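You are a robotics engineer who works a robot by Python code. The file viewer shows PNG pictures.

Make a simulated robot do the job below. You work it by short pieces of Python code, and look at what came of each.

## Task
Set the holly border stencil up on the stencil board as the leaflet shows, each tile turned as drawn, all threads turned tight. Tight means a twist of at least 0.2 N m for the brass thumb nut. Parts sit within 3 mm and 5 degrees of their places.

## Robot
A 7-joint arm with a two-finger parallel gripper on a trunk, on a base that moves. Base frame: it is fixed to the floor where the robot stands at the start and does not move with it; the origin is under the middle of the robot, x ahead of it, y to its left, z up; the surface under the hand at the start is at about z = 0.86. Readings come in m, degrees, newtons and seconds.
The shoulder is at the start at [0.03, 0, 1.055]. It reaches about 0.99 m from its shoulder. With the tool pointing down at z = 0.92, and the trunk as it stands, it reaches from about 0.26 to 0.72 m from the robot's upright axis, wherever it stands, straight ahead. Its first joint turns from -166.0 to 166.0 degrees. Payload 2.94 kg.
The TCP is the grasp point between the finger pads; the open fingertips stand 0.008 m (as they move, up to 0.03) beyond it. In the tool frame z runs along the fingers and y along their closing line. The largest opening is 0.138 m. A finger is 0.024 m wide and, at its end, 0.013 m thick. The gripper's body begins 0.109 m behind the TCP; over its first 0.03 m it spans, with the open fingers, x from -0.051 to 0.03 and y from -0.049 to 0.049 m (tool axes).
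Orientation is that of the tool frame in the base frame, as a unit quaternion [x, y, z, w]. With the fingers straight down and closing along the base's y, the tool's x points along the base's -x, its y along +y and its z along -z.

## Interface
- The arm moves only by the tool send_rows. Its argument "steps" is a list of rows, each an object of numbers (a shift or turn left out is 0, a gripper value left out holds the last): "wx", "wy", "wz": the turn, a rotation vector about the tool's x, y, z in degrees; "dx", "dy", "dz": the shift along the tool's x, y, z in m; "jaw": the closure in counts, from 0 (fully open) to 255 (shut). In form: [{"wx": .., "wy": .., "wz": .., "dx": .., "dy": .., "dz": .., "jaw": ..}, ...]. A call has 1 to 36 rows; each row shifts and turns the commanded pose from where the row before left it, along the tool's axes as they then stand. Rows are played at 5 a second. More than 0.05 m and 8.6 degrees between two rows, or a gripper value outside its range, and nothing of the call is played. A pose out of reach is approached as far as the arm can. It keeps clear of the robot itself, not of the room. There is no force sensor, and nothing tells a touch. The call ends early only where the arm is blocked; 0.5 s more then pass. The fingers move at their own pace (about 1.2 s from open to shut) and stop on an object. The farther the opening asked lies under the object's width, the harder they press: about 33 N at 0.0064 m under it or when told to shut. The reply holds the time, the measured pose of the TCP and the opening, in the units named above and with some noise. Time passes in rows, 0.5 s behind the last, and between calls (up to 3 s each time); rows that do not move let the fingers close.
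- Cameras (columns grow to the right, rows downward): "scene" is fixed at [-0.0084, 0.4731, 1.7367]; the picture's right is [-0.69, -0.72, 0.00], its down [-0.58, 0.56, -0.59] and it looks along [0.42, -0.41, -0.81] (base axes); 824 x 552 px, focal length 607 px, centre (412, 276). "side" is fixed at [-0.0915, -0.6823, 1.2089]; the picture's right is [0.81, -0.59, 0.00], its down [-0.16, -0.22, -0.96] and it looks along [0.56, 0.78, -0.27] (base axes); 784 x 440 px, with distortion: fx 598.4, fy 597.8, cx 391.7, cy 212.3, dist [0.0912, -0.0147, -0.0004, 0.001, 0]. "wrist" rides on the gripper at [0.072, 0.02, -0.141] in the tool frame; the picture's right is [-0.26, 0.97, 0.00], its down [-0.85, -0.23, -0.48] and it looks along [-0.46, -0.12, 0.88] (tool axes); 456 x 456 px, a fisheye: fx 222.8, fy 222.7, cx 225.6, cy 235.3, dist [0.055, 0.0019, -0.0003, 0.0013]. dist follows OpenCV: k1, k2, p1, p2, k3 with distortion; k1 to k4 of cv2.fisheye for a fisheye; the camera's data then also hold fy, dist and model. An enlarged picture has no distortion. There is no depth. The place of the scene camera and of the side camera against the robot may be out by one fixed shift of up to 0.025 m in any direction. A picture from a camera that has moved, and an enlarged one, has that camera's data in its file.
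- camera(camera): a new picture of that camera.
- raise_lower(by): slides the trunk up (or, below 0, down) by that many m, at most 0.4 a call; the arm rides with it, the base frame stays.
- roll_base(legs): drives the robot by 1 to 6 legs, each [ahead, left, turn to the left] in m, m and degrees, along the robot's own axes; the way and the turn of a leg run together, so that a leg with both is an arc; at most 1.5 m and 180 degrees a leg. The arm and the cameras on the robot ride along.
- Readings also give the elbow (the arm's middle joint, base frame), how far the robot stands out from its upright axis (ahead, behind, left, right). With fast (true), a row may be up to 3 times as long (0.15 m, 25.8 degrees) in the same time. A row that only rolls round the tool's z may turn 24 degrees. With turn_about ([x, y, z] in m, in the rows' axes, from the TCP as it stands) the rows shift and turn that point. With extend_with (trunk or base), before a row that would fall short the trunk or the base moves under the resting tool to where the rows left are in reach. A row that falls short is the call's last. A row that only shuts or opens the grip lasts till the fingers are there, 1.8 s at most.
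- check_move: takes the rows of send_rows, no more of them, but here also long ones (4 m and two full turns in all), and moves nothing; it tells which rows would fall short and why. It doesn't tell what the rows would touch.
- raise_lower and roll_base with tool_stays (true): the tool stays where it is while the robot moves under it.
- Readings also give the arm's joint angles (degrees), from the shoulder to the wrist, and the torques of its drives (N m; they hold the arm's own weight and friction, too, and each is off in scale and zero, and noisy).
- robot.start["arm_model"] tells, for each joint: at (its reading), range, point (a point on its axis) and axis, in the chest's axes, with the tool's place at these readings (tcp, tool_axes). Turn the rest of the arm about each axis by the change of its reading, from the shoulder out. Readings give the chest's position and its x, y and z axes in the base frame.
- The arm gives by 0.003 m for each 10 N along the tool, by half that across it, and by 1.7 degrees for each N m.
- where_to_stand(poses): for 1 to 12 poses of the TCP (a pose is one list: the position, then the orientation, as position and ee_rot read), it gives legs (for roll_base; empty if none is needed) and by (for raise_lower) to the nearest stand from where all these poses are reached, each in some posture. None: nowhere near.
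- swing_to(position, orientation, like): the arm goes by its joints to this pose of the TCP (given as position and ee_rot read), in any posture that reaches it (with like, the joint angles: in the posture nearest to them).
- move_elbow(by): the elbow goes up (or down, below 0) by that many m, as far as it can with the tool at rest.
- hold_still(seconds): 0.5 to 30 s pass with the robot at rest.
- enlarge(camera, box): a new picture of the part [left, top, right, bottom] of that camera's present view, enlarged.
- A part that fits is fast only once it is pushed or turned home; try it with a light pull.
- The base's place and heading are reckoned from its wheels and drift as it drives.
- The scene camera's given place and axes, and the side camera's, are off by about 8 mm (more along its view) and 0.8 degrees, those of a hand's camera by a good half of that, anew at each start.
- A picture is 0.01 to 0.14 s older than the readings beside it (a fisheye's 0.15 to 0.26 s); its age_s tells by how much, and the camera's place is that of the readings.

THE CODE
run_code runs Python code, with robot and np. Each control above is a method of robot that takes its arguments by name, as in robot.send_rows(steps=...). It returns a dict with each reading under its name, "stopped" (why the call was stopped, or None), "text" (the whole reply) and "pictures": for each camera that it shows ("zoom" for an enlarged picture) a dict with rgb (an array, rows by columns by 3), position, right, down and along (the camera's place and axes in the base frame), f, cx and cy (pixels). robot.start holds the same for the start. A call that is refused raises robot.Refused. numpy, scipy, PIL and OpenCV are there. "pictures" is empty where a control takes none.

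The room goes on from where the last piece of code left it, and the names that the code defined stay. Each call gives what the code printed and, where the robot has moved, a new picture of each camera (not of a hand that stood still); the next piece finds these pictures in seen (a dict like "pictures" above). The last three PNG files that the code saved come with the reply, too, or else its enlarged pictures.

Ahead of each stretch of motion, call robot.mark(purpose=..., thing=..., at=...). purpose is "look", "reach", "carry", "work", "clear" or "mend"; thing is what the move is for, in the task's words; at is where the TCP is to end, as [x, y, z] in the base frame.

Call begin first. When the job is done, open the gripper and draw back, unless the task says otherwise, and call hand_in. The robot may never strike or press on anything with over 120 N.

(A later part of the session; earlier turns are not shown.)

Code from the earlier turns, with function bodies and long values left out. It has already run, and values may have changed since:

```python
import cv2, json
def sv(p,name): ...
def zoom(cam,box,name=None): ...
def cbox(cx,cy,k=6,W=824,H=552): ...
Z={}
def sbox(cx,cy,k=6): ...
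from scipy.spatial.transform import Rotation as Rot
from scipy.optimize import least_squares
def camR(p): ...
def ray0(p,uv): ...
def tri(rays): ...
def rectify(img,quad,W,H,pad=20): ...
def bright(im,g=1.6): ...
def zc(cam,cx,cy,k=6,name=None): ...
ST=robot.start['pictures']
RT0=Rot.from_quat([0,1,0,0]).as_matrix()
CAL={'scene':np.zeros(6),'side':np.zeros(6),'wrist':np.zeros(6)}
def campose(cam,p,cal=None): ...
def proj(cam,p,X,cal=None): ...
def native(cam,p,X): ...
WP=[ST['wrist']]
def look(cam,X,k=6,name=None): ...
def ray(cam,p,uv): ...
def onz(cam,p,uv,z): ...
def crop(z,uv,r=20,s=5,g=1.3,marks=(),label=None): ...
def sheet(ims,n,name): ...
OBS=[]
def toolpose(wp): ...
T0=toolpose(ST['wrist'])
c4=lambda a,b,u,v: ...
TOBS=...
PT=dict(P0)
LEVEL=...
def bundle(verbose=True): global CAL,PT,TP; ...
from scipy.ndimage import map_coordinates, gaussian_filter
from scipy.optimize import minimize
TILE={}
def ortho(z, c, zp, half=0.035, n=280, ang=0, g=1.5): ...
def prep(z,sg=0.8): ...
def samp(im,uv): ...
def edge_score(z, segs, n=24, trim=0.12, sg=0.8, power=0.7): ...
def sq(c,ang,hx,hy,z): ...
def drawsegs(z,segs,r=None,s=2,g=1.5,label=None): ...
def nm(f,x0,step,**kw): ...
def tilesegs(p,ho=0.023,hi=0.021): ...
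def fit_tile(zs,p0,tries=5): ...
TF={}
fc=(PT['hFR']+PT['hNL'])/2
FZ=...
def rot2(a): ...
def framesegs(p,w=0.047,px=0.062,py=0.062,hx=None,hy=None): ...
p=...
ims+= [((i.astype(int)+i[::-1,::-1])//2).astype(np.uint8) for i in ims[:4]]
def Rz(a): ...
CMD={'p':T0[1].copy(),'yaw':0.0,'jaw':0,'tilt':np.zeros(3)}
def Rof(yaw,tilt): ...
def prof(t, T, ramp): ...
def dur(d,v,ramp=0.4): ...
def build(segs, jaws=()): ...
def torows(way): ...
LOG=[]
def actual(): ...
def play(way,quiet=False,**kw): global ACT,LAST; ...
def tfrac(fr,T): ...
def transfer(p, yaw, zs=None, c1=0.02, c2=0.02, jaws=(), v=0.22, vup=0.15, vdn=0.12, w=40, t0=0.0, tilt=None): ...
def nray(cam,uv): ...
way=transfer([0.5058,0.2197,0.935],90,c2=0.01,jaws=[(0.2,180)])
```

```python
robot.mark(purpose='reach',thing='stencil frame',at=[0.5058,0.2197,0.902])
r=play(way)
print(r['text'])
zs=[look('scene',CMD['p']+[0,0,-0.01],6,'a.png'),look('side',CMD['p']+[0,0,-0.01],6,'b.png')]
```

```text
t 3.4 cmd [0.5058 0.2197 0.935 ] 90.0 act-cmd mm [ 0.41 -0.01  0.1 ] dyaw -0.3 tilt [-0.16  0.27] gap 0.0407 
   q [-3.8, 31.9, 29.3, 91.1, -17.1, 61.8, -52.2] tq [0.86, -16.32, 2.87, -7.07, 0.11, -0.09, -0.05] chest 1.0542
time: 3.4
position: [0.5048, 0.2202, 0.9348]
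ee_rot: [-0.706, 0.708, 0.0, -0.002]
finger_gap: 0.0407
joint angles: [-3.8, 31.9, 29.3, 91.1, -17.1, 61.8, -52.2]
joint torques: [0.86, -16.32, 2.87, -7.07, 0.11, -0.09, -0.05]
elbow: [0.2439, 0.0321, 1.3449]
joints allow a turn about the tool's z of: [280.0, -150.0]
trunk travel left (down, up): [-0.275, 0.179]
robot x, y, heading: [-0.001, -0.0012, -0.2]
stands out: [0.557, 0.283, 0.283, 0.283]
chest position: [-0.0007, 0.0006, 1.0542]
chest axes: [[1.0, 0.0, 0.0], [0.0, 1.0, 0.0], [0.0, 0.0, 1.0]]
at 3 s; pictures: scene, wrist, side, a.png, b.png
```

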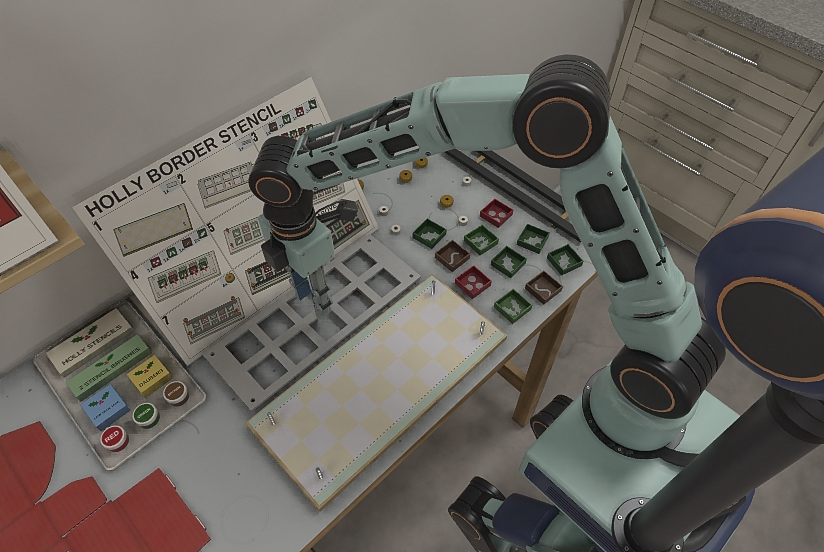

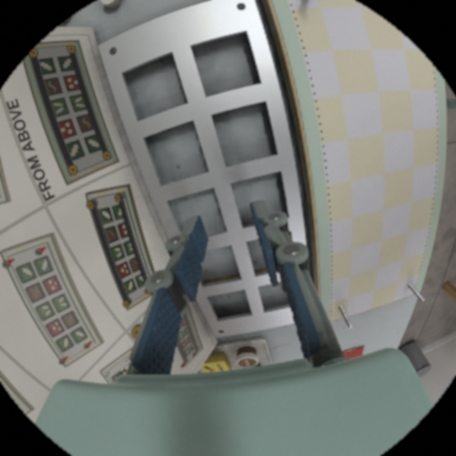

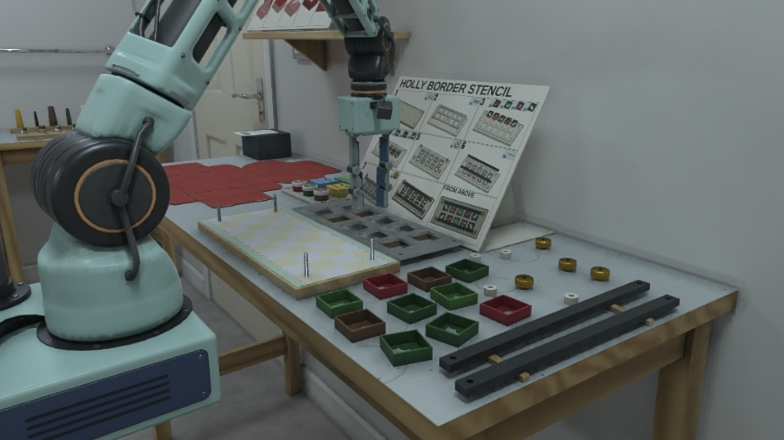

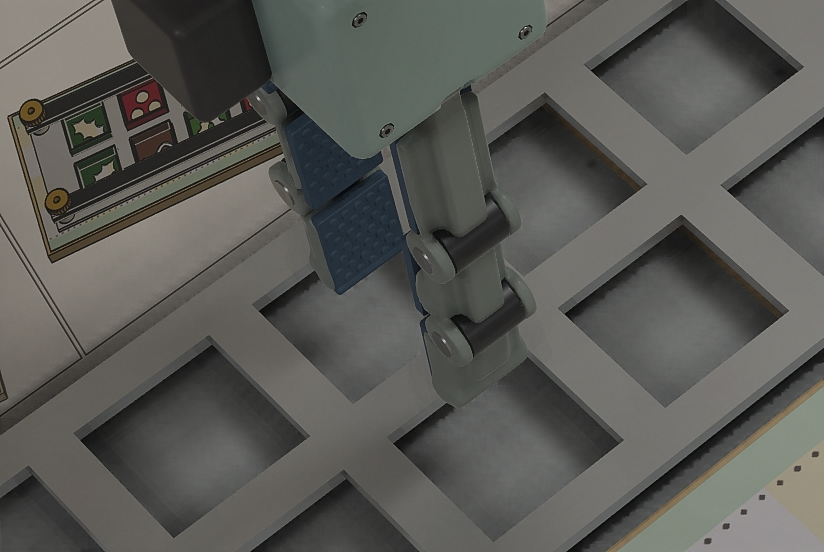

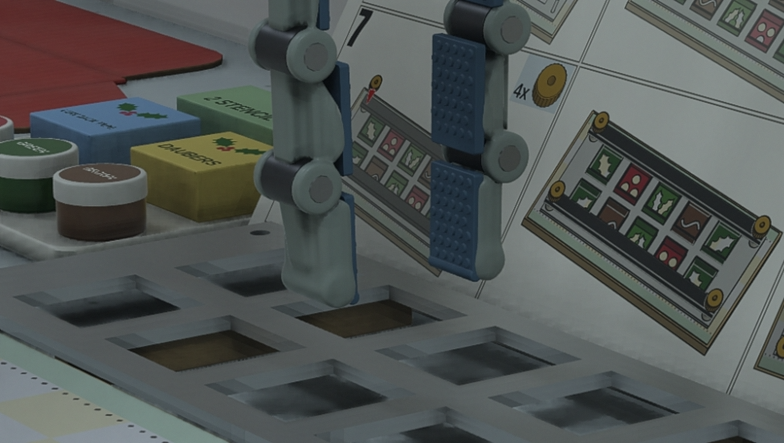

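```python
print(toolpose(r['pictures']['wrist'])[1], toolpose(seen['wrist'])[1], actual()[:3], list(r['pictures']))
ACT=actual(); T1=(ACT[3],ACT[0])
Z['h1c']=look('scene',CMD['p']+[0,0,-0.01],6); Z['h1s']=look('side',CMD['p']+[0,0,-0.01],6)
sheet([crop(Z['h1c'],(340,225),85,4,g=1.9,label='255 140'),crop(Z['h1c'],(470,330),85,4,g=1.9,label='385 245'),crop(Z['h1s'],(320,230),85,4,g=2.2,label='235 145'),crop(Z['h1s'],(480,205),85,4,g=2.2,label='395 120')],2,'a.png')
PT['hFL']=PT['hFR']+PT['hNL']-PT['hNR']
ims=[]
for k in ['sFL','sNL','hNR','hFR','hNL','hFL']:
    z=look('wrist',PT[k]); Z['w1_'+k]=z; uv=proj('wrist',z,PT[k])
    ims.append(crop(z,uv,50,3,g=1.0,marks=[uv],label=k+' %d %d'%(int(round(uv[0]))-50,int(round(uv[1]))-50)))
sheet(ims,3,'b.png')
```

```text
Traceback (most recent call last):
  File "code20", line 2, in <module>
    print(toolpose(r['pictures']['wrist'])[1], toolpose(seen['wrist'])[1], actual()[:3], list(r['pictures']))
                   ~~~~~~~~~~~~~^^^^^^^^^
KeyError: 'wrist'
at 3 s; pictures: none, as the robot has not moved
```

```python
print(toolpose(seen['wrist'])[1], actual()[:3], list(r['pictures']))
ACT=actual(); T1=(ACT[3],ACT[0])
Z['h1c']=look('scene',CMD['p']+[0,0,-0.01],6); Z['h1s']=look('side',CMD['p']+[0,0,-0.01],6)
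sheet([crop(Z['h1c'],(340,225),85,4,g=1.9,label='255 140'),crop(Z['h1c'],(470,330),85,4,g=1.9,label='385 245'),crop(Z['h1s'],(320,230),85,4,g=2.2,label='235 145'),crop(Z['h1s'],(480,205),85,4,g=2.2,label='395 120')],2,'a.png')
PT['hFL']=PT['hFR']+PT['hNL']-PT['hNR']
ims=[]
for k in ['sFL','sNL','hNR','hFR','hNL','hFL']:
    z=look('wrist',PT[k]); Z['w1_'+k]=z; uv=proj('wrist',z,PT[k])
    ims.append(crop(z,uv,50,3,g=1.0,marks=[uv],label=k+' %d %d'%(int(round(uv[0]))-50,int(round(uv[1]))-50)))
sheet(ims,3,'b.png')
```

```text
[0.5062 0.2197 0.9351] (array([0.5062, 0.2197, 0.9351]), np.float64(89.6982097801625), array([-0.1642,  0.2702, -0.    ])) []
at 3 s; pictures: a.png, b.png
```

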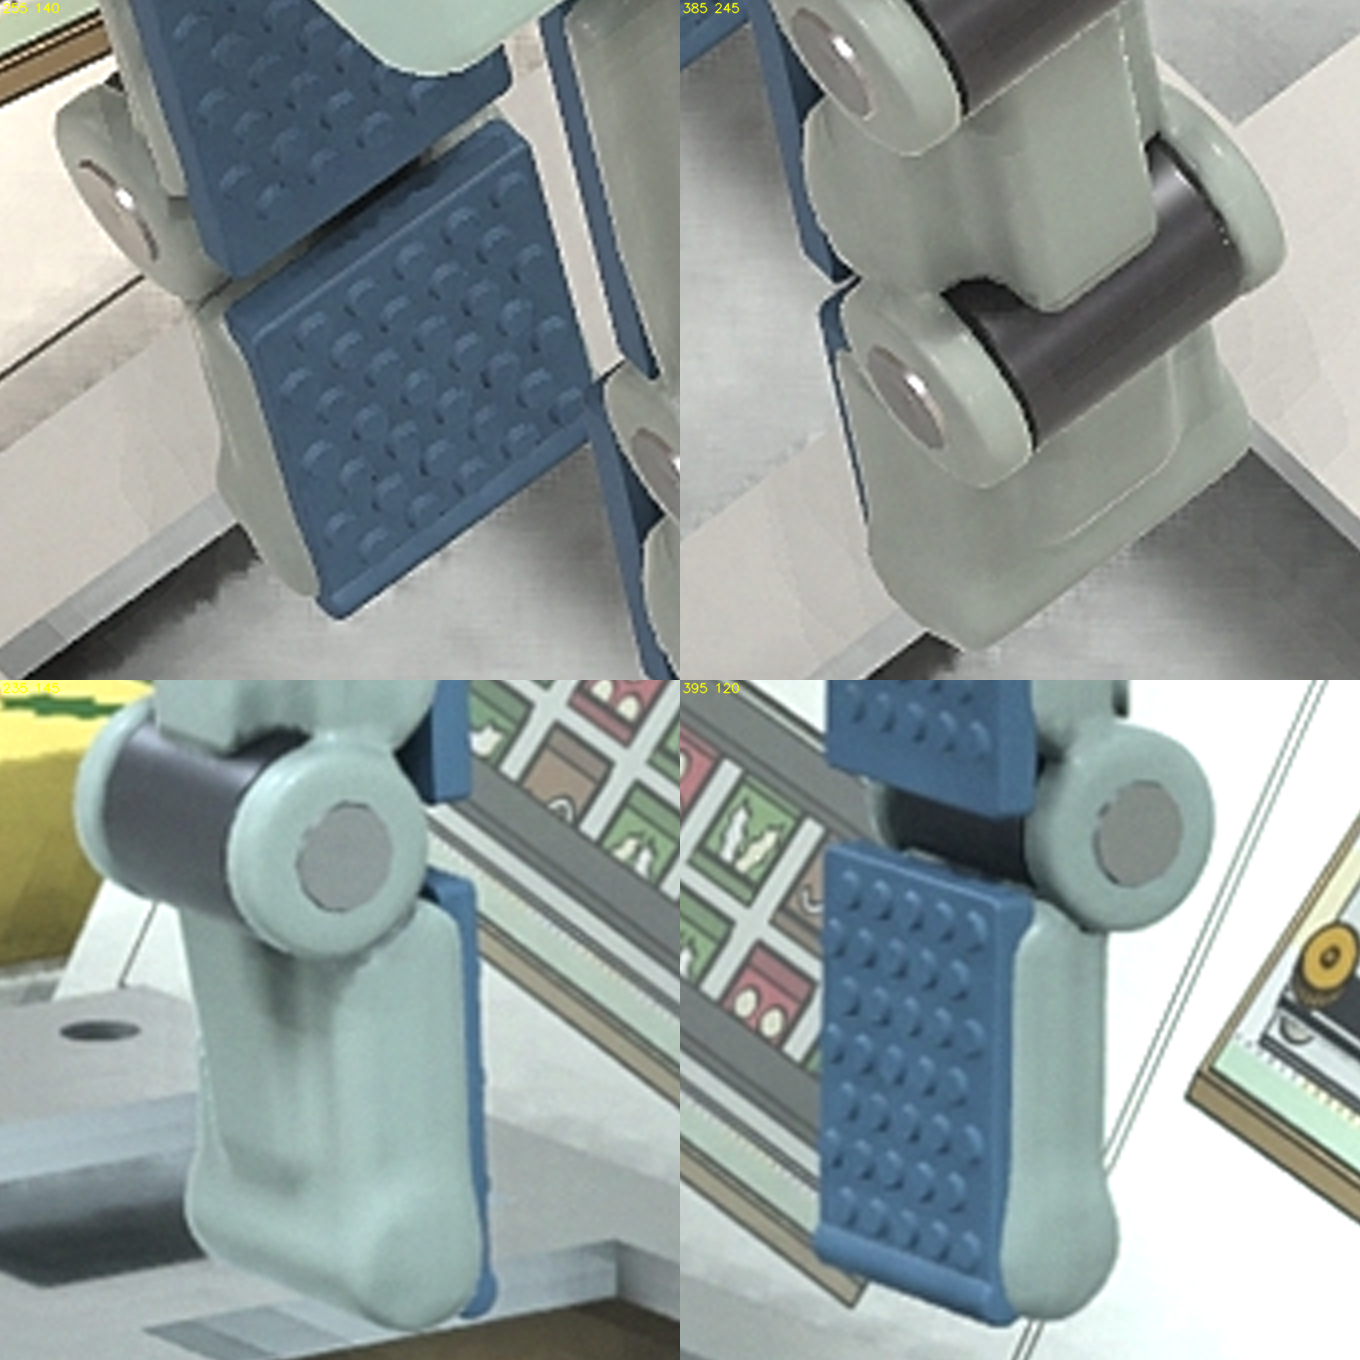

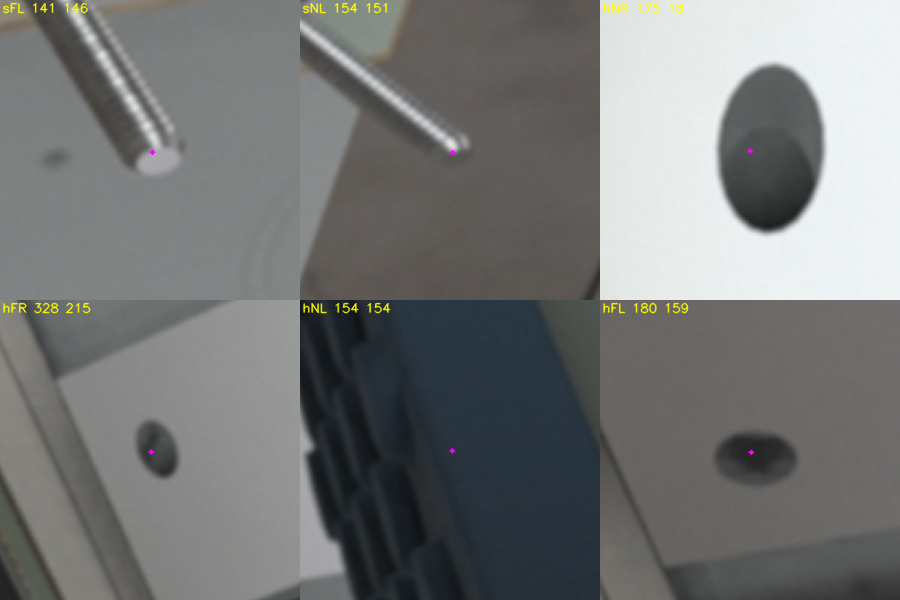

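```python
for k,(a,b,u0,v0) in {'sFL':(158,161,141,146),'sNL':(156,155,154,151),'hNR':(171,148,175,18),'hFR':(157,149,328,215),'hFL':(155,158,180,159)}.items():
    OBS.append((k,Z['w1_'+k],np.array([u0+(a-1)/3,v0+(b-1)/3]),1.0))
OBS.append(('hFL',Z['f2'],np.array([186.7,150.2]),0.8)); OBS.append(('hFL',Z['h1s'],c4(100,350,235,145),0.8))
LEVEL[1].append('hFL')
TOBS=[t+(0.138,0) for t in TOBS]
g=0.0406
TOBS+=[('pin',-1,-1,Z['h1c'],c4(117,210,255,140),T1,g,1),('pin',-1,1,Z['h1c'],c4(227,398,385,245),T1,g,1),
 ('pin',1,1,Z['h1s'],c4(344,177,235,145),T1,g,1),('pin',1,-1,Z['h1s'],c4(459,154,395,120),T1,g,1),
 ('top',-1,-1,Z['h1c'],c4(250,345,255,140),T1,g,1),('top',1,-1,Z['h1c'],c4(530,150,255,140),T1,g,1),('bot',-1,-1,Z['h1c'],c4(338,618,255,140),T1,g,1),
 ('top',-1,-1,Z['h1s'],c4(146,170,395,120),T1,g,1),('top',1,-1,Z['h1s'],c4(320,230,395,120),T1,g,1),('bot',-1,-1,Z['h1s'],c4(136,578,395,120),T1,g,1),('bot',1,-1,Z['h1s'],c4(318,646,395,120),T1,g,1)]
EXT=np.array([0.022]); TOFF=np.zeros(2)
def bundle(verbose=True,save=True):
    global CAL,PT,TP,EXT,TOFF
    names=sorted({o[0] for o in OBS}); idx={n:i for i,n in enumerate(names)}; ne=len(EXT); o=27+ne
    x0=np.concatenate([CAL['scene'],CAL['side'],CAL['wrist'],TP,TOFF,EXT]+[PT[n] for n in names])
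    def res(x):
        cal={'scene':x[:6],'side':x[6:12],'wrist':x[12:18]}; tp=x[18:25]; ext=np.r_[0,x[27:o]]; P=x[o:].reshape(-1,3); r=[]
        for n,z,uv,s in OBS: r.append((proj(z['cam'],z,P[idx[n]],cal)-uv)/s)
        for kind,sx,sy,z,uv,(R,t),g,e in TOBS:
            q=np.array({'pin':(sx*tp[0],sy*tp[1],tp[2]),'top':(sx*tp[6],sy*tp[5],tp[3]),'bot':(sx*tp[6],sy*(tp[5]-0.0005),tp[4])}[kind])+[x[25],x[26]+sy*(g-0.138)/2,ext[e]]
            r.append((proj(z['cam'],z,R@q+t,cal)-uv)/(1 if kind=='pin' else 1.5))
        for g in LEVEL:
            zz=np.array([P[idx[n]][2] for n in g]); r.append((zz-zz.mean())/0.0002)
        for c in('scene','side'): r.append(cal[c][:3]/np.radians(0.6)); r.append(cal[c][3:]/0.015)
        r.append(cal['wrist'][:3]/np.radians(0.5)); r.append(cal['wrist'][3:]/0.004)
        r.append([(tp[4]-0.008)/0.0005,(tp[5]-0.069)/0.001,x[25]/0.0005,x[26]/0.0005])
        return np.concatenate(r)
    s=least_squares(res,x0,x_scale=0.001); x=s.x
    if save:
        CAL={'scene':x[:6],'side':x[6:12],'wrist':x[12:18]}; TP=x[18:25]; TOFF=x[25:27]; EXT=x[27:o]
        for n in names: PT[n]=x[o:].reshape(-1,3)[idx[n]]
    cov=np.linalg.inv(s.jac.T@s.jac); sd=np.sqrt(np.diag(cov))
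    if verbose:
        print('cost',2*s.cost,len(s.fun)-len(x))
        for c in CAL: print(c,np.degrees(CAL[c][:3]),CAL[c][3:]*1000)
        print('tp',TP,'off',TOFF,'ext',EXT)
        for n in names: print(n,PT[n],sd[o:].reshape(-1,3)[idx[n]]*1000)
        print(np.round(s.fun[:2*len(OBS)+2*len(TOBS)],1))
    return s
s=bundle()
for a,b in[('sFR','sFL'),('sNR','sNL'),('sFR','sNR'),('sFL','sNL'),('hNR','hNL'),('hNR','hFR'),('bar1n','bar1f'),('bar2n','bar2f')]: print(a,b,np.linalg.norm(PT[a]-PT[b]))
```

```text
cost 50.652574391146615 120
scene [0.1251 0.0163 0.3382] [ -9.5695   2.5247 -11.4063]
side [-0.161  -0.2634  0.1675] [ 0.331   4.5956 20.7372]
wrist [-0.0145 -0.6656 -0.4847] [-0.3777 -4.8159  2.6592]
tp [ 0.013   0.0827 -0.029  -0.0249  0.0079  0.0703  0.0119] off [-0.0001  0.    ] ext [0.0216]
bar1f [ 0.6422 -0.2365  0.8783] [0.7573 0.643  0.7327]
bar1n [ 0.3022 -0.2426  0.8783] [0.6482 0.542  0.7079]
bar2f [ 0.626  -0.2864  0.8782] [0.8067 0.6734 0.7362]
bar2n [ 0.2861 -0.2857  0.8783] [0.7104 0.5928 0.7136]
hFL [0.5613 0.3893 0.8775] [0.4271 0.4401 0.6516]
hFR [0.5614 0.0495 0.8775] [0.3507 0.3386 0.6654]
hNL [0.4491 0.3892 0.8776] [0.3786 0.3635 0.6639]
hNR [0.4494 0.0494 0.8775] [0.2849 0.2465 0.6517]
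nut1 [ 0.5353 -0.1296  0.8764] [0.5371 0.4576 0.7256]
nut2 [ 0.641  -0.1198  0.8763] [0.5997 0.5306 0.7353]
nut3 [ 0.6485 -0.1716  0.8764] [0.659  0.5765 0.7386]
sFL [0.3952 0.3887 0.9153] [0.3512 0.3694 0.6212]
sFR [0.3955 0.0494 0.9152] [0.2614 0.2389 0.6287]
sFRb [0.3952 0.0498 0.8789] [0.5634 0.5737 0.8688]
sNL [0.2835 0.3886 0.9153] [0.3628 0.4188 0.6235]
sNR [0.2836 0.0492 0.9153] [0.288  0.2845 0.6272]
sNRb [0.2833 0.05   0.8791] [0.5193 0.5827 0.8424]
sp1 [ 0.5535 -0.01    0.8716] [0.4266 0.3796 0.7097]
sp2 [ 0.6051 -0.0264  0.8716] [0.4816 0.4359 0.7142]
sp3 [ 0.4803 -0.118   0.8716] [0.4984 0.4198 0.7078]
sp4 [ 0.5472 -0.2005  0.8716] [0.6515 0.5516 0.7177]
[ 0.3 -0.3 -0.4 -0.  -0.3 -0.8 -0.2  0.4 -0.2  0.7  0.2 -0.4  0.5  0.9  1.  -0.  -0.3 -0.9 -0.9  0.6 -0.5 -1.  -1.   0.6  0.4  0.2 -0.8 -0.4  0.3  0.1  0.3
 -0.2  0.1  0.3  0.2  0.  -0.2  0.6  0.5 -0.1 -0.3  0.3  0.1 -0.   0.   0.1  0.1 -0.1  0.  -0.3 -0.2  0.  -0.1 -0.3  0.   0.3  0.1  0.1  0.3 -0.5 -0.1  0.1
  0.2 -0.2  0.1 -0.  -0.3  0.  -0.2  0.4 -0.2  0.1  0.9  0.1  0.  -0.   0.  -0.  -0.  -0.1  0.3  0.3  0.3 -0.7  0.1  1.5  0.2  0.9  0.  -0.3  0.1 -0.5  0.
  0.4 -0.5 -0.3 -0.7  0.1  0.2 -0.4  0.1 -0.3 -0.1 -0.2 -0.   0.3 -0.4  0.5  0.9  0.5  0.6 -0.9  0.4  0.4 -1.2 -0.1 -0.8  0.6  0.6 -0.3 -0.4 -0.6 -0.1  0.1
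 -0.8 -1.6  0.6  0.2 -0.2  0.6 -0.3  0.1  0.1  0.8  0.8  1.1  0.2 -0.   0.2 -0.3 -0.6 -0.7 -1.1 -0.2  0.9  0.1  0.4  0.4  0.3 -0.2 -0.2 -0.4  0.3  0.6 -0.1
  0.6  0.5 -0.4  0.2 -1.  -0.7  0.1 -0.5 -0.1 -0.5 -0.5  0.9  0.4 -0.6 -0.2]
sFR sFL 0.3393095869243564
sNR sNL 0.3393202277891794
sFR sNR 0.11183045766565047
sFL sNL 0.11168807531603607
hNR hNL 0.3397462145290487
hNR hFR 0.11196412743745683
bar1n bar1f 0.3400526427019749
bar2n bar2f 0.3399636988327883
at 3 s; pictures: none, as the robot has not moved
```

```python
p,sc=nm(lambda q:sum(edge_score(z,framesegs(q[:4]),sg=0.8,n=12) for z in FZ),[0.5053,0.2194,0.8775,0.06],[0.0003,0.0003,0.0003,0.1],maxfev=300); print(p); FP=p
# thickness: lower edges of the far walls of the windows
for t in np.arange(0.003,0.0076,0.0005):
    q=p.copy(); q[2]-=t; S=framesegs(q)
    print(round(t,4),round(float(edge_score(FZ[6],S[3::4],n=12)),1),round(float(edge_score(FZ[0],S[3::4],n=12)),1),end=' | ')
print()
# board top from the checker corners
cz=[('b1',(280,251)),('b1',(380,333)),('b1',(483,417)),('b1',(280,416)),('b1',(180,332))]
zsd=Z['sd1']
for zt in np.arange(0.877,0.8811,0.0005):
    X=np.array([onz('scene',Z[a],uv,zt) for a,uv in cz]); c=X[1]; e1=X[0]-X[1]; e2=X[3]-X[1]
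    S=np.array([[c+e1*i+e2*j,c+e1*i+e2*(j+1)] for i in(-1,0,1) for j in range(0,4)]+[[c+e1*i+e2*j,c+e1*(i+1)+e2*j] for i in(-1,0) for j in range(0,4)])
    print(round(zt,4),round(float(edge_score(zsd,S,n=16,sg=1.2)),1),round(float(edge_score(Z['w_sFR'],S,n=16,sg=1.2)),1),end=' | ')
SC=np.mean([PT[k] for k in('sFR','sNR','sFL','sNL')],0)
v=(PT['sFL']+PT['sNL']-PT['sFR']-PT['sNR']); SA=np.degrees(np.arctan2(-v[0],v[1])); print('\nstud centre',SC,SA)
```

```text
[0.5053 0.2194 0.8775 0.0477]
0.003 5.4 4.3 | 0.0035 9.5 7.3 | 0.004 11.2 14.0 | 0.0045 41.3 58.1 | 0.005 97.5 94.0 | 0.0055 53.0 80.5 | 0.006 38.7 33.4 | 0.0065 27.5 10.5 | 0.007 8.8 16.7 | 0.0075 13.9 14.1 | 
0.877 17.4 7.5 | 0.8775 25.8 10.3 | 0.878 36.0 13.4 | 0.8785 48.3 16.4 | 0.879 61.8 18.8 | 0.8795 70.3 20.2 | 0.88 58.5 20.5 | 0.8805 32.2 19.2 | 0.881 14.0 17.0 | 
stud centre [0.3394 0.219  0.9153] 0.04236136878489588
at 3 s; pictures: none, as the robot has not moved
```

```python
def jaw(mm): return float(np.clip(round(255*(1-mm/138.0),1),0,255))
def line(p,yaw=None,v=0.1,t0=0,tilt=None,jaws=(),Tmin=0.4):
    d=np.array(p,float)-CMD['p']; dy=0 if yaw is None else yaw-CMD['yaw']
    return build([(d,dy,t0,max(dur(np.linalg.norm(d),v),dur(dy,40),Tmin),np.zeros(3) if tilt is None else np.array(tilt)-CMD['tilt'])],jaws)
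def grip(way,j):
    P,Y,TL,J=way[-1]; return way+[(P,Y,TL,j)]
def still(n=1,j=None): return [(CMD['p'].copy(),CMD['yaw'],CMD['tilt'].copy(),CMD['jaw'] if j is None else j)]*n
way=line([0.5050,0.2194,0.9015],90.3,v=0.06,tilt=[0.1,-0.2,0])
r=play(grip(way+way[-1:],255))
zs=[look('scene',CMD['p']+[0,0,-0.015],6,'a.png'),look('side',CMD['p']+[0,0,-0.015],6,'b.png'),look('wrist',CMD['p']+[0,0,-0.025],3.5,'c.png')]
```

```text
t 5.4 cmd [0.505  0.2194 0.9015] 90.3 act-cmd mm [-0.09 -1.3   1.1 ] dyaw -0.12 tilt [ 0.3  -0.05] gap 0.0151 
   q [-4.0, 33.9, 28.5, 93.9, -18.3, 56.7, -51.7] tq [0.3, -16.14, 2.83, -7.15, 0.06, -0.04, -0.1] chest 1.0542
at 5 s; pictures: scene, wrist, side, a.png, b.png, c.png
```

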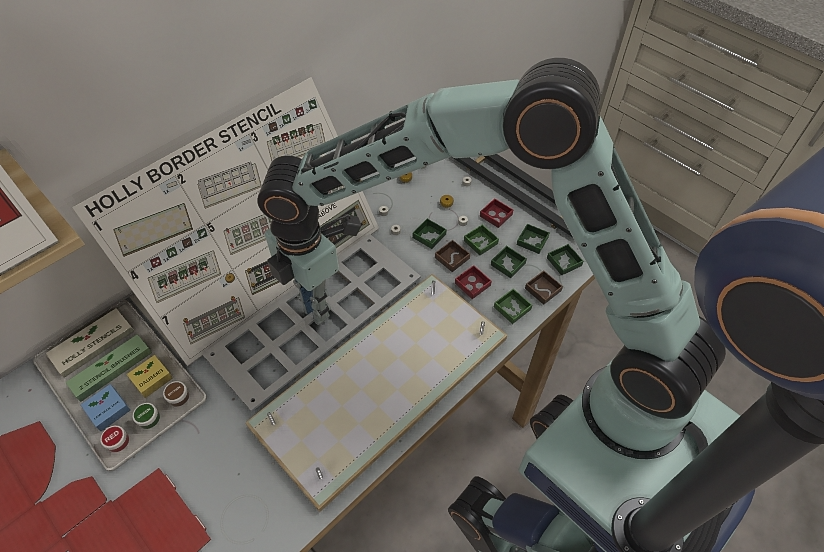

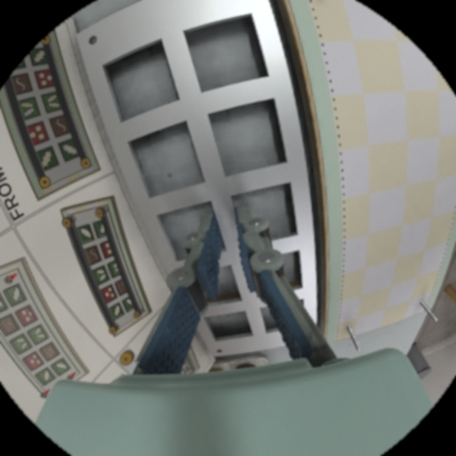

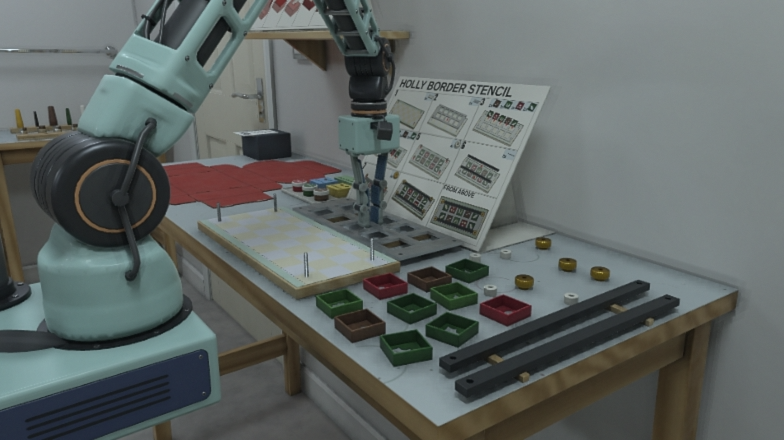

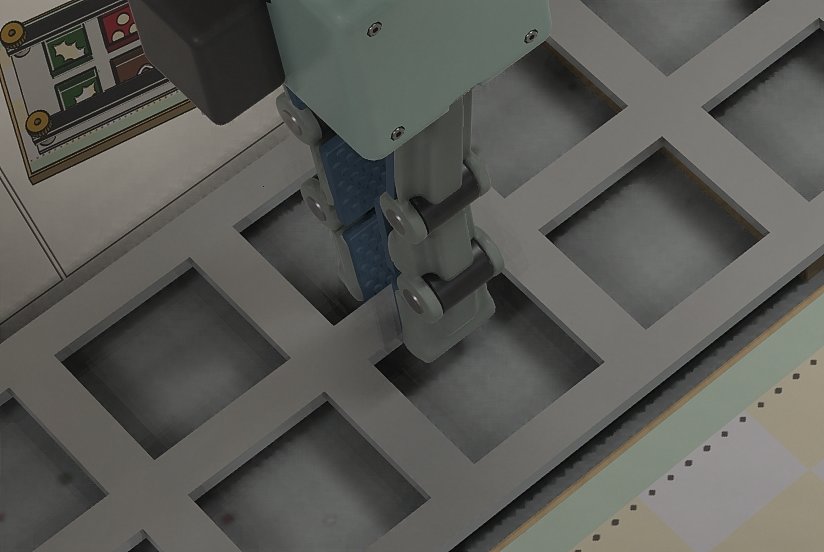

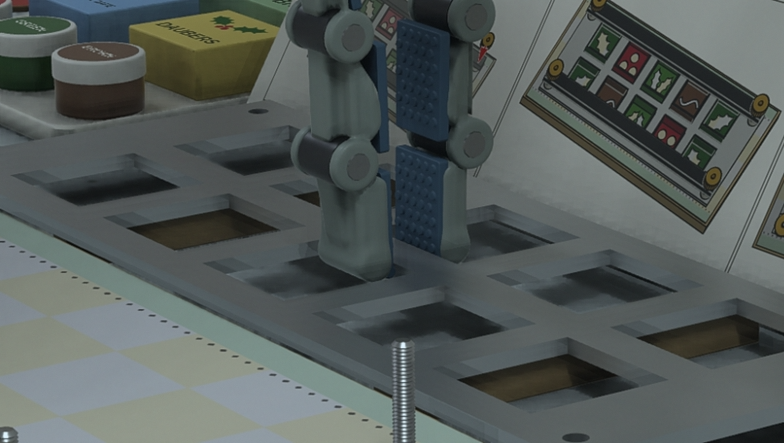

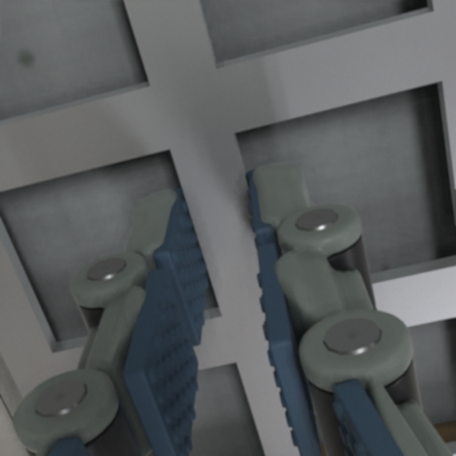

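```python
def circ(c,r,e1,e2,n=16,a0=0,a1=360):
    a=np.radians(np.linspace(a0,a1,n+1)); P=np.array(c,float)+r*(np.cos(a)[:,None]*np.array(e1)+np.sin(a)[:,None]*np.array(e2)); return np.stack([P[:-1],P[1:]],1)
def hcirc(c,r,n=16,**k): return circ(c,r,[1,0,0],[0,1,0],n,**k)
def frame6(q,zs_=None):
    S=framesegs([0,0,0,0]); R=Rot.from_rotvec(np.radians([q[4],q[5],0])).as_matrix()@Rz(q[3]); return S@R.T+np.array(q[:3])
WZ=[look('wrist',FP[:3]+[dx,dy,0],3) for dx in(-0.031,0.031) for dy in(-0.124,-0.062)]
CZ=[look('scene',FP[:3]+[0,dy,0],6) for dy in(-0.1,0.1)]+[look('side',FP[:3]+[0,dy,0],6) for dy in(-0.1,0.1)]
sel=[i*20+j*4+e for i in(0,1) for j in(0,1) for e in range(4)]
q=list(FP)
for sg in(3,1.0): q,sc=nm(lambda q:sum(edge_score(z,framesegs(q)[sel],sg=sg,n=12) for z in WZ),q,[0.0005,0.0005,0.0005,0.1],maxfev=300)
print('wrist',q,sc)
q2=list(FP)
for sg in(3,0.8): q2,sc=nm(lambda q:sum(edge_score(z,framesegs(q),sg=sg,n=12) for z in CZ),q2,[0.0005,0.0005,0.0005,0.1],maxfev=300)
print('fixed',q2,sc)
def pinsegs(R,t,g,ext,sx,r=0.004):
    S=[]
    for sy in(-1,1):
        c=R@np.array([sx*TP[0],sy*(TP[1]+(g-0.138)/2),TP[2]+ext])+t
        S.append(circ(c,r,R[:,1],R[:,2],12))
    return np.concatenate(S)
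def fit_pins(zs,g,ext=0.0216,show=None):
    R,t=ACT[3],ACT[0]; sx=[1 if (campose(z['cam'],z)[1]-t)@R[:,0]>0 else -1 for z in zs]
    q=np.r_[t,g,0.004]
    for sg in(2,0.8): q,sc=nm(lambda q:sum(edge_score(z,pinsegs(R,q[:3],q[3],ext,s_,q[4]),sg=sg,n=3,trim=0.2) for z,s_ in zip(zs,sx)),q,[0.0005,0.0005,0.0005,0.0005,0.0002],maxfev=300)
    if show: sheet([drawsegs(z,pinsegs(R,q[:3],q[3],ext,s_,q[4]),r=110,s=3,g=1.8) for z,s_ in zip(zs,sx)],2,show)
    return q,sc
q,sc=fit_pins(zs[:2],0.015,show='a.png'); print('pins',q,(q[:3]-ACT[0])*1000,LAST['position'],LAST['ee_rot'])
```

```text
wrist [0.5048 0.2185 0.8775 0.0721] 577.4940795898438
fixed [0.5054 0.2194 0.8775 0.0611] 843.7332763671875
pins [0.5045 0.2175 0.9037 0.0149 0.0043] [-0.4191 -0.5916  1.148 ] [0.5041, 0.2191, 0.9019] [0.708, -0.706, 0.0, -0.002]
at 5 s; pictures: a.png
```

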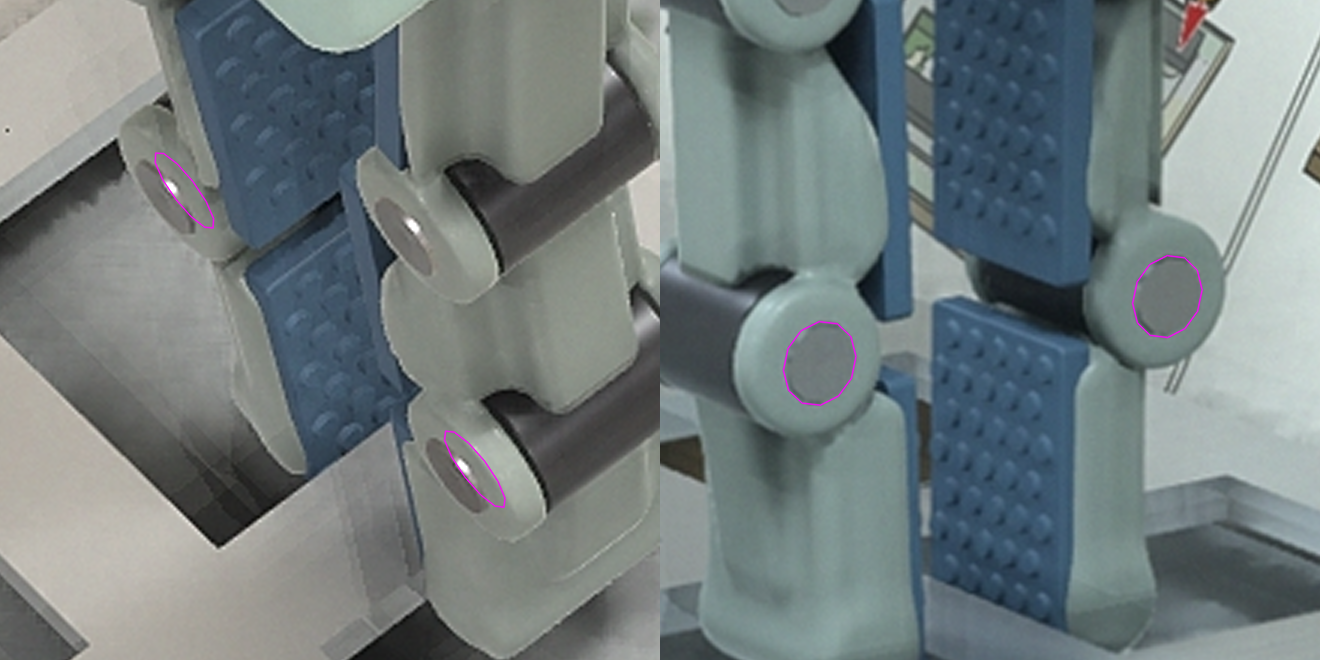

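```python
d=SC-FP[:3]
tgt=np.array([CMD['p'][0]+d[0],CMD['p'][1]+d[1],0.953])
robot.mark(purpose='carry',thing='stencil frame',at=[float(tgt[0]),float(tgt[1]),0.909])
way=transfer(tgt,CMD['yaw'],zs=0.963,c1=0.04,c2=0.008,v=0.13,vup=0.08,vdn=0.04)
print(np.array([w[0] for w in way])[:,[0,2]].T)
r=play(way)
fcn=np.array([SC[0],SC[1],0.929])
CZ=[look('scene',fcn+[0,dy,0],6) for dy in(-0.14,0.14)]+[look('side',fcn+[0,dy,0],6) for dy in(-0.15,0.12)]
sv(CZ[1],'a.png');sv(CZ[2],'b.png');sv(CZ[3],'c.png')
```

```text
[[0.505  0.505  0.505  0.5044 0.4919 0.4666 0.4406 0.4146 0.3886 0.3626 0.3427 0.3391 0.3391 0.3391 0.3391]
 [0.9044 0.9175 0.9335 0.9495 0.9612 0.963  0.963  0.963  0.963  0.963  0.963  0.9605 0.9547 0.953  0.953 ]]
t 8.7 cmd [0.3391 0.219  0.953 ] 90.3 act-cmd mm [0.32 0.17 0.68] dyaw -0.09 tilt [ 0.29 -0.04] gap 0.0151 
   q [-2.4, 8.3, 35.4, 120.2, -5.9, 52.9, -49.2] tq [0.61, -9.37, 1.05, -8.43, 0.04, 0.02, -0.07] chest 1.0542
at 9 s; pictures: scene, wrist, side, a.png, b.png, c.png
```

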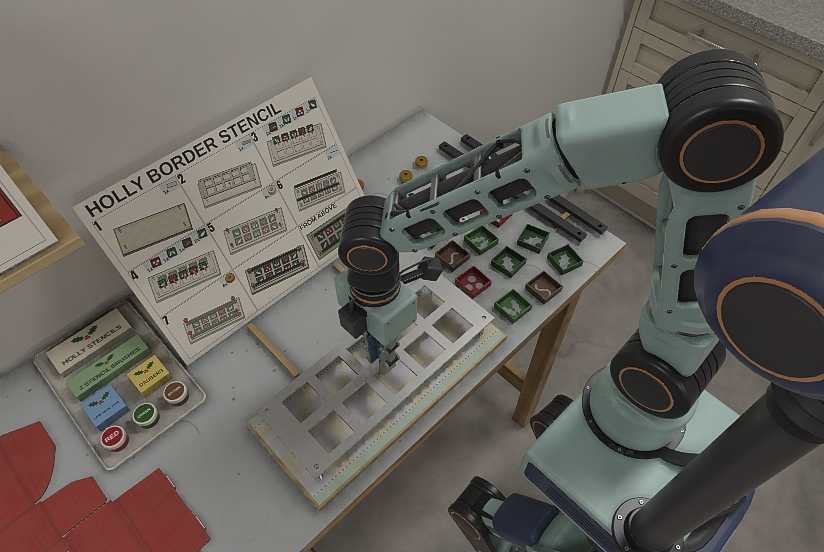

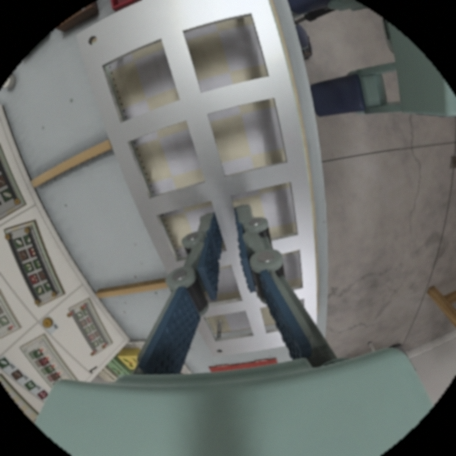

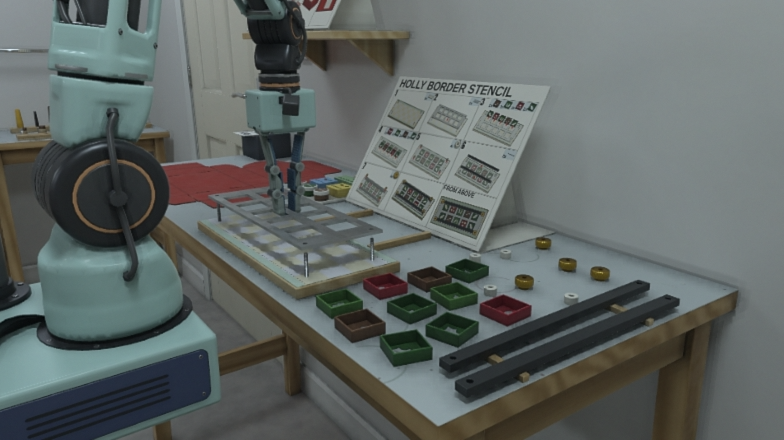

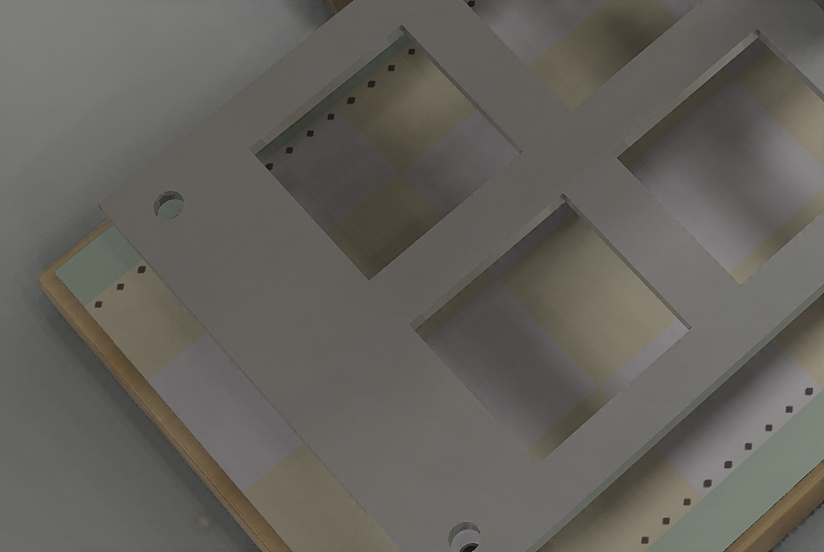

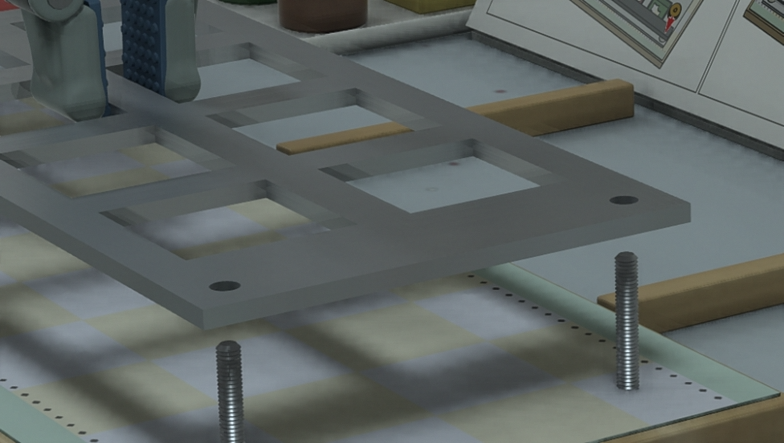

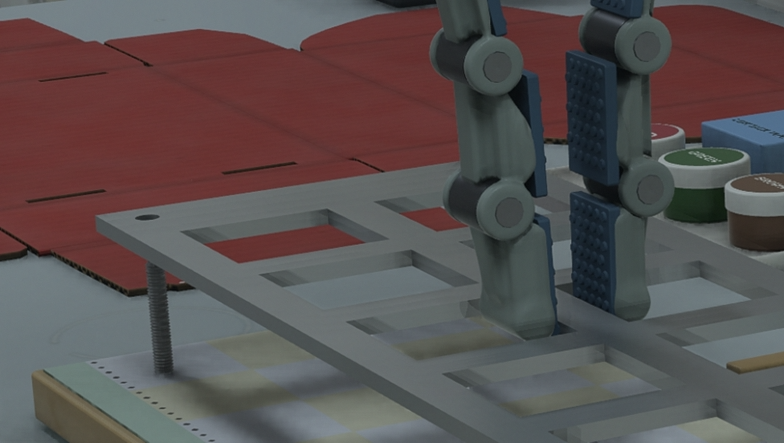

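```python
HO={'FR':(0.056,-0.17),'NR':(-0.056,-0.17),'FL':(0.056,0.17),'NL':(-0.056,0.17)}
def pose6(q): return Rot.from_rotvec(np.radians([q[4],q[5],0])).as_matrix()@Rz(q[3]),np.array(q[:3])
FS0=framesegs([0,0,0,0]); HS0=np.concatenate([hcirc([a,b,0],0.0036,8) for a,b in HO.values()])
def tr(S,q): R,t=pose6(q); return S@R.T+t
CZ=[look('scene',fcn+[dx,dy,0],6) for dx,dy in((-0.02,-0.14),(0,0.15),(-0.03,0.13))]+CZ[2:]
def fit_frame(zs,q,holes=1.0,sgs=(3,1.5,0.8)):
    for sg in sgs: q,sc=nm(lambda q:sum(edge_score(z,tr(FS0,q),sg=sg,n=10)+0.5*holes*edge_score(z,tr(HS0,q),sg=sg,n=2,trim=0.25) for z in zs),q,[0.0005,0.0005,0.0005,0.1,0.1,0.2],maxfev=400)
    return q,sc
q,sc=fit_frame(CZ,[SC[0],SC[1],0.929,0.05,0,0]); print(q,sc)
for k,(a,b) in HO.items(): print(k,(tr(np.array([a,b,-0.005]),q)-PT['s'+k])*1000)
ims=[]
for z,k in[(CZ[0],'NR'),(CZ[1],'FL'),(CZ[2],'NL'),(CZ[3],'NR'),(CZ[3],'FR'),(CZ[4],'NL')]:
    ims.append(drawsegs(z,np.concatenate([tr(hcirc(list(HO[k])+[0],0.0036),q),hcirc(PT['s'+k],0.002)]),r=50,s=4,label=k))
sheet(ims,3,'a.png')
```

```text
[ 0.3388  0.2196  0.929   0.2375 -0.0303  0.0351] 960.8038330078125
FR [0.0332 0.4289 8.7963]
NR [-0.1355  0.158   8.8418]
FL [-1.0539  1.1165  8.5055]
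NL [-1.365   0.8349  8.6115]
at 9 s; pictures: a.png
```

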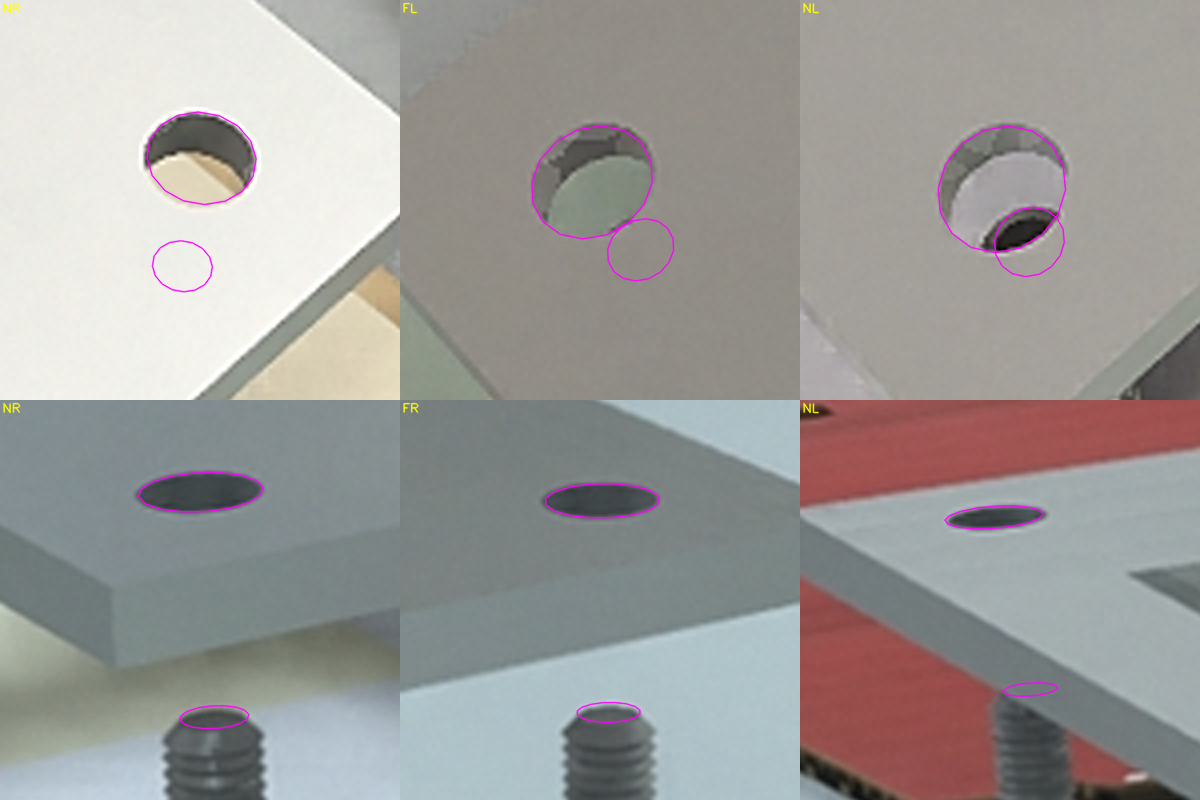

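```python
r=play(line(CMD['p']+[0.0006,-0.0006,-0.007],CMD['yaw']-0.2,v=0.03))
def frame_views(zc_):
    c=np.array([SC[0],SC[1],zc_])
    return [look('scene',c+[dx,dy,0],6) for dx,dy in((-0.02,-0.14),(0,0.15),(-0.03,0.13))]+[look('side',c+[0,dy,0],6) for dy in(-0.15,0.12)]
CZ=frame_views(0.922)
q,sc=fit_frame(CZ,[SC[0],SC[1],0.922,0.05,0,0]); print(q,sc)
for k,(a,b) in HO.items(): print(k,(tr(np.array([a,b,-0.005]),q)-PT['s'+k])*1000)
ims=[]
for z,k in[(CZ[0],'NR'),(CZ[1],'FL'),(CZ[2],'NL'),(CZ[3],'NR'),(CZ[3],'FR'),(CZ[4],'NL')]:
    ims.append(drawsegs(z,np.concatenate([tr(hcirc(list(HO[k])+[0],0.0036),q),hcirc(PT['s'+k],0.002)]),r=50,s=4,label=k))
sheet(ims,3,'a.png')
```

```text
t 9.5 cmd [0.3397 0.2184 0.946 ] 90.1 act-cmd mm [-0.93  0.23 -0.51] dyaw 0.09 tilt [0.24 0.04] gap 0.0151 
   q [-2.5, 9.0, 35.3, 120.8, -6.4, 51.8, -48.9] tq [-0.1, -10.25, 1.33, -7.76, 0.06, -0.09, -0.05] chest 1.0542
[ 0.3402  0.219   0.9224  0.1986 -0.0073  0.0236] 1020.5078125
FR [ 1.3008 -0.2376  2.2148]
NR [ 1.1318 -0.4325  2.2378]
FL [0.4444 0.451  2.0598]
NL [0.133  0.2453 2.1432]
at 10 s; pictures: scene, wrist, side, a.png
```

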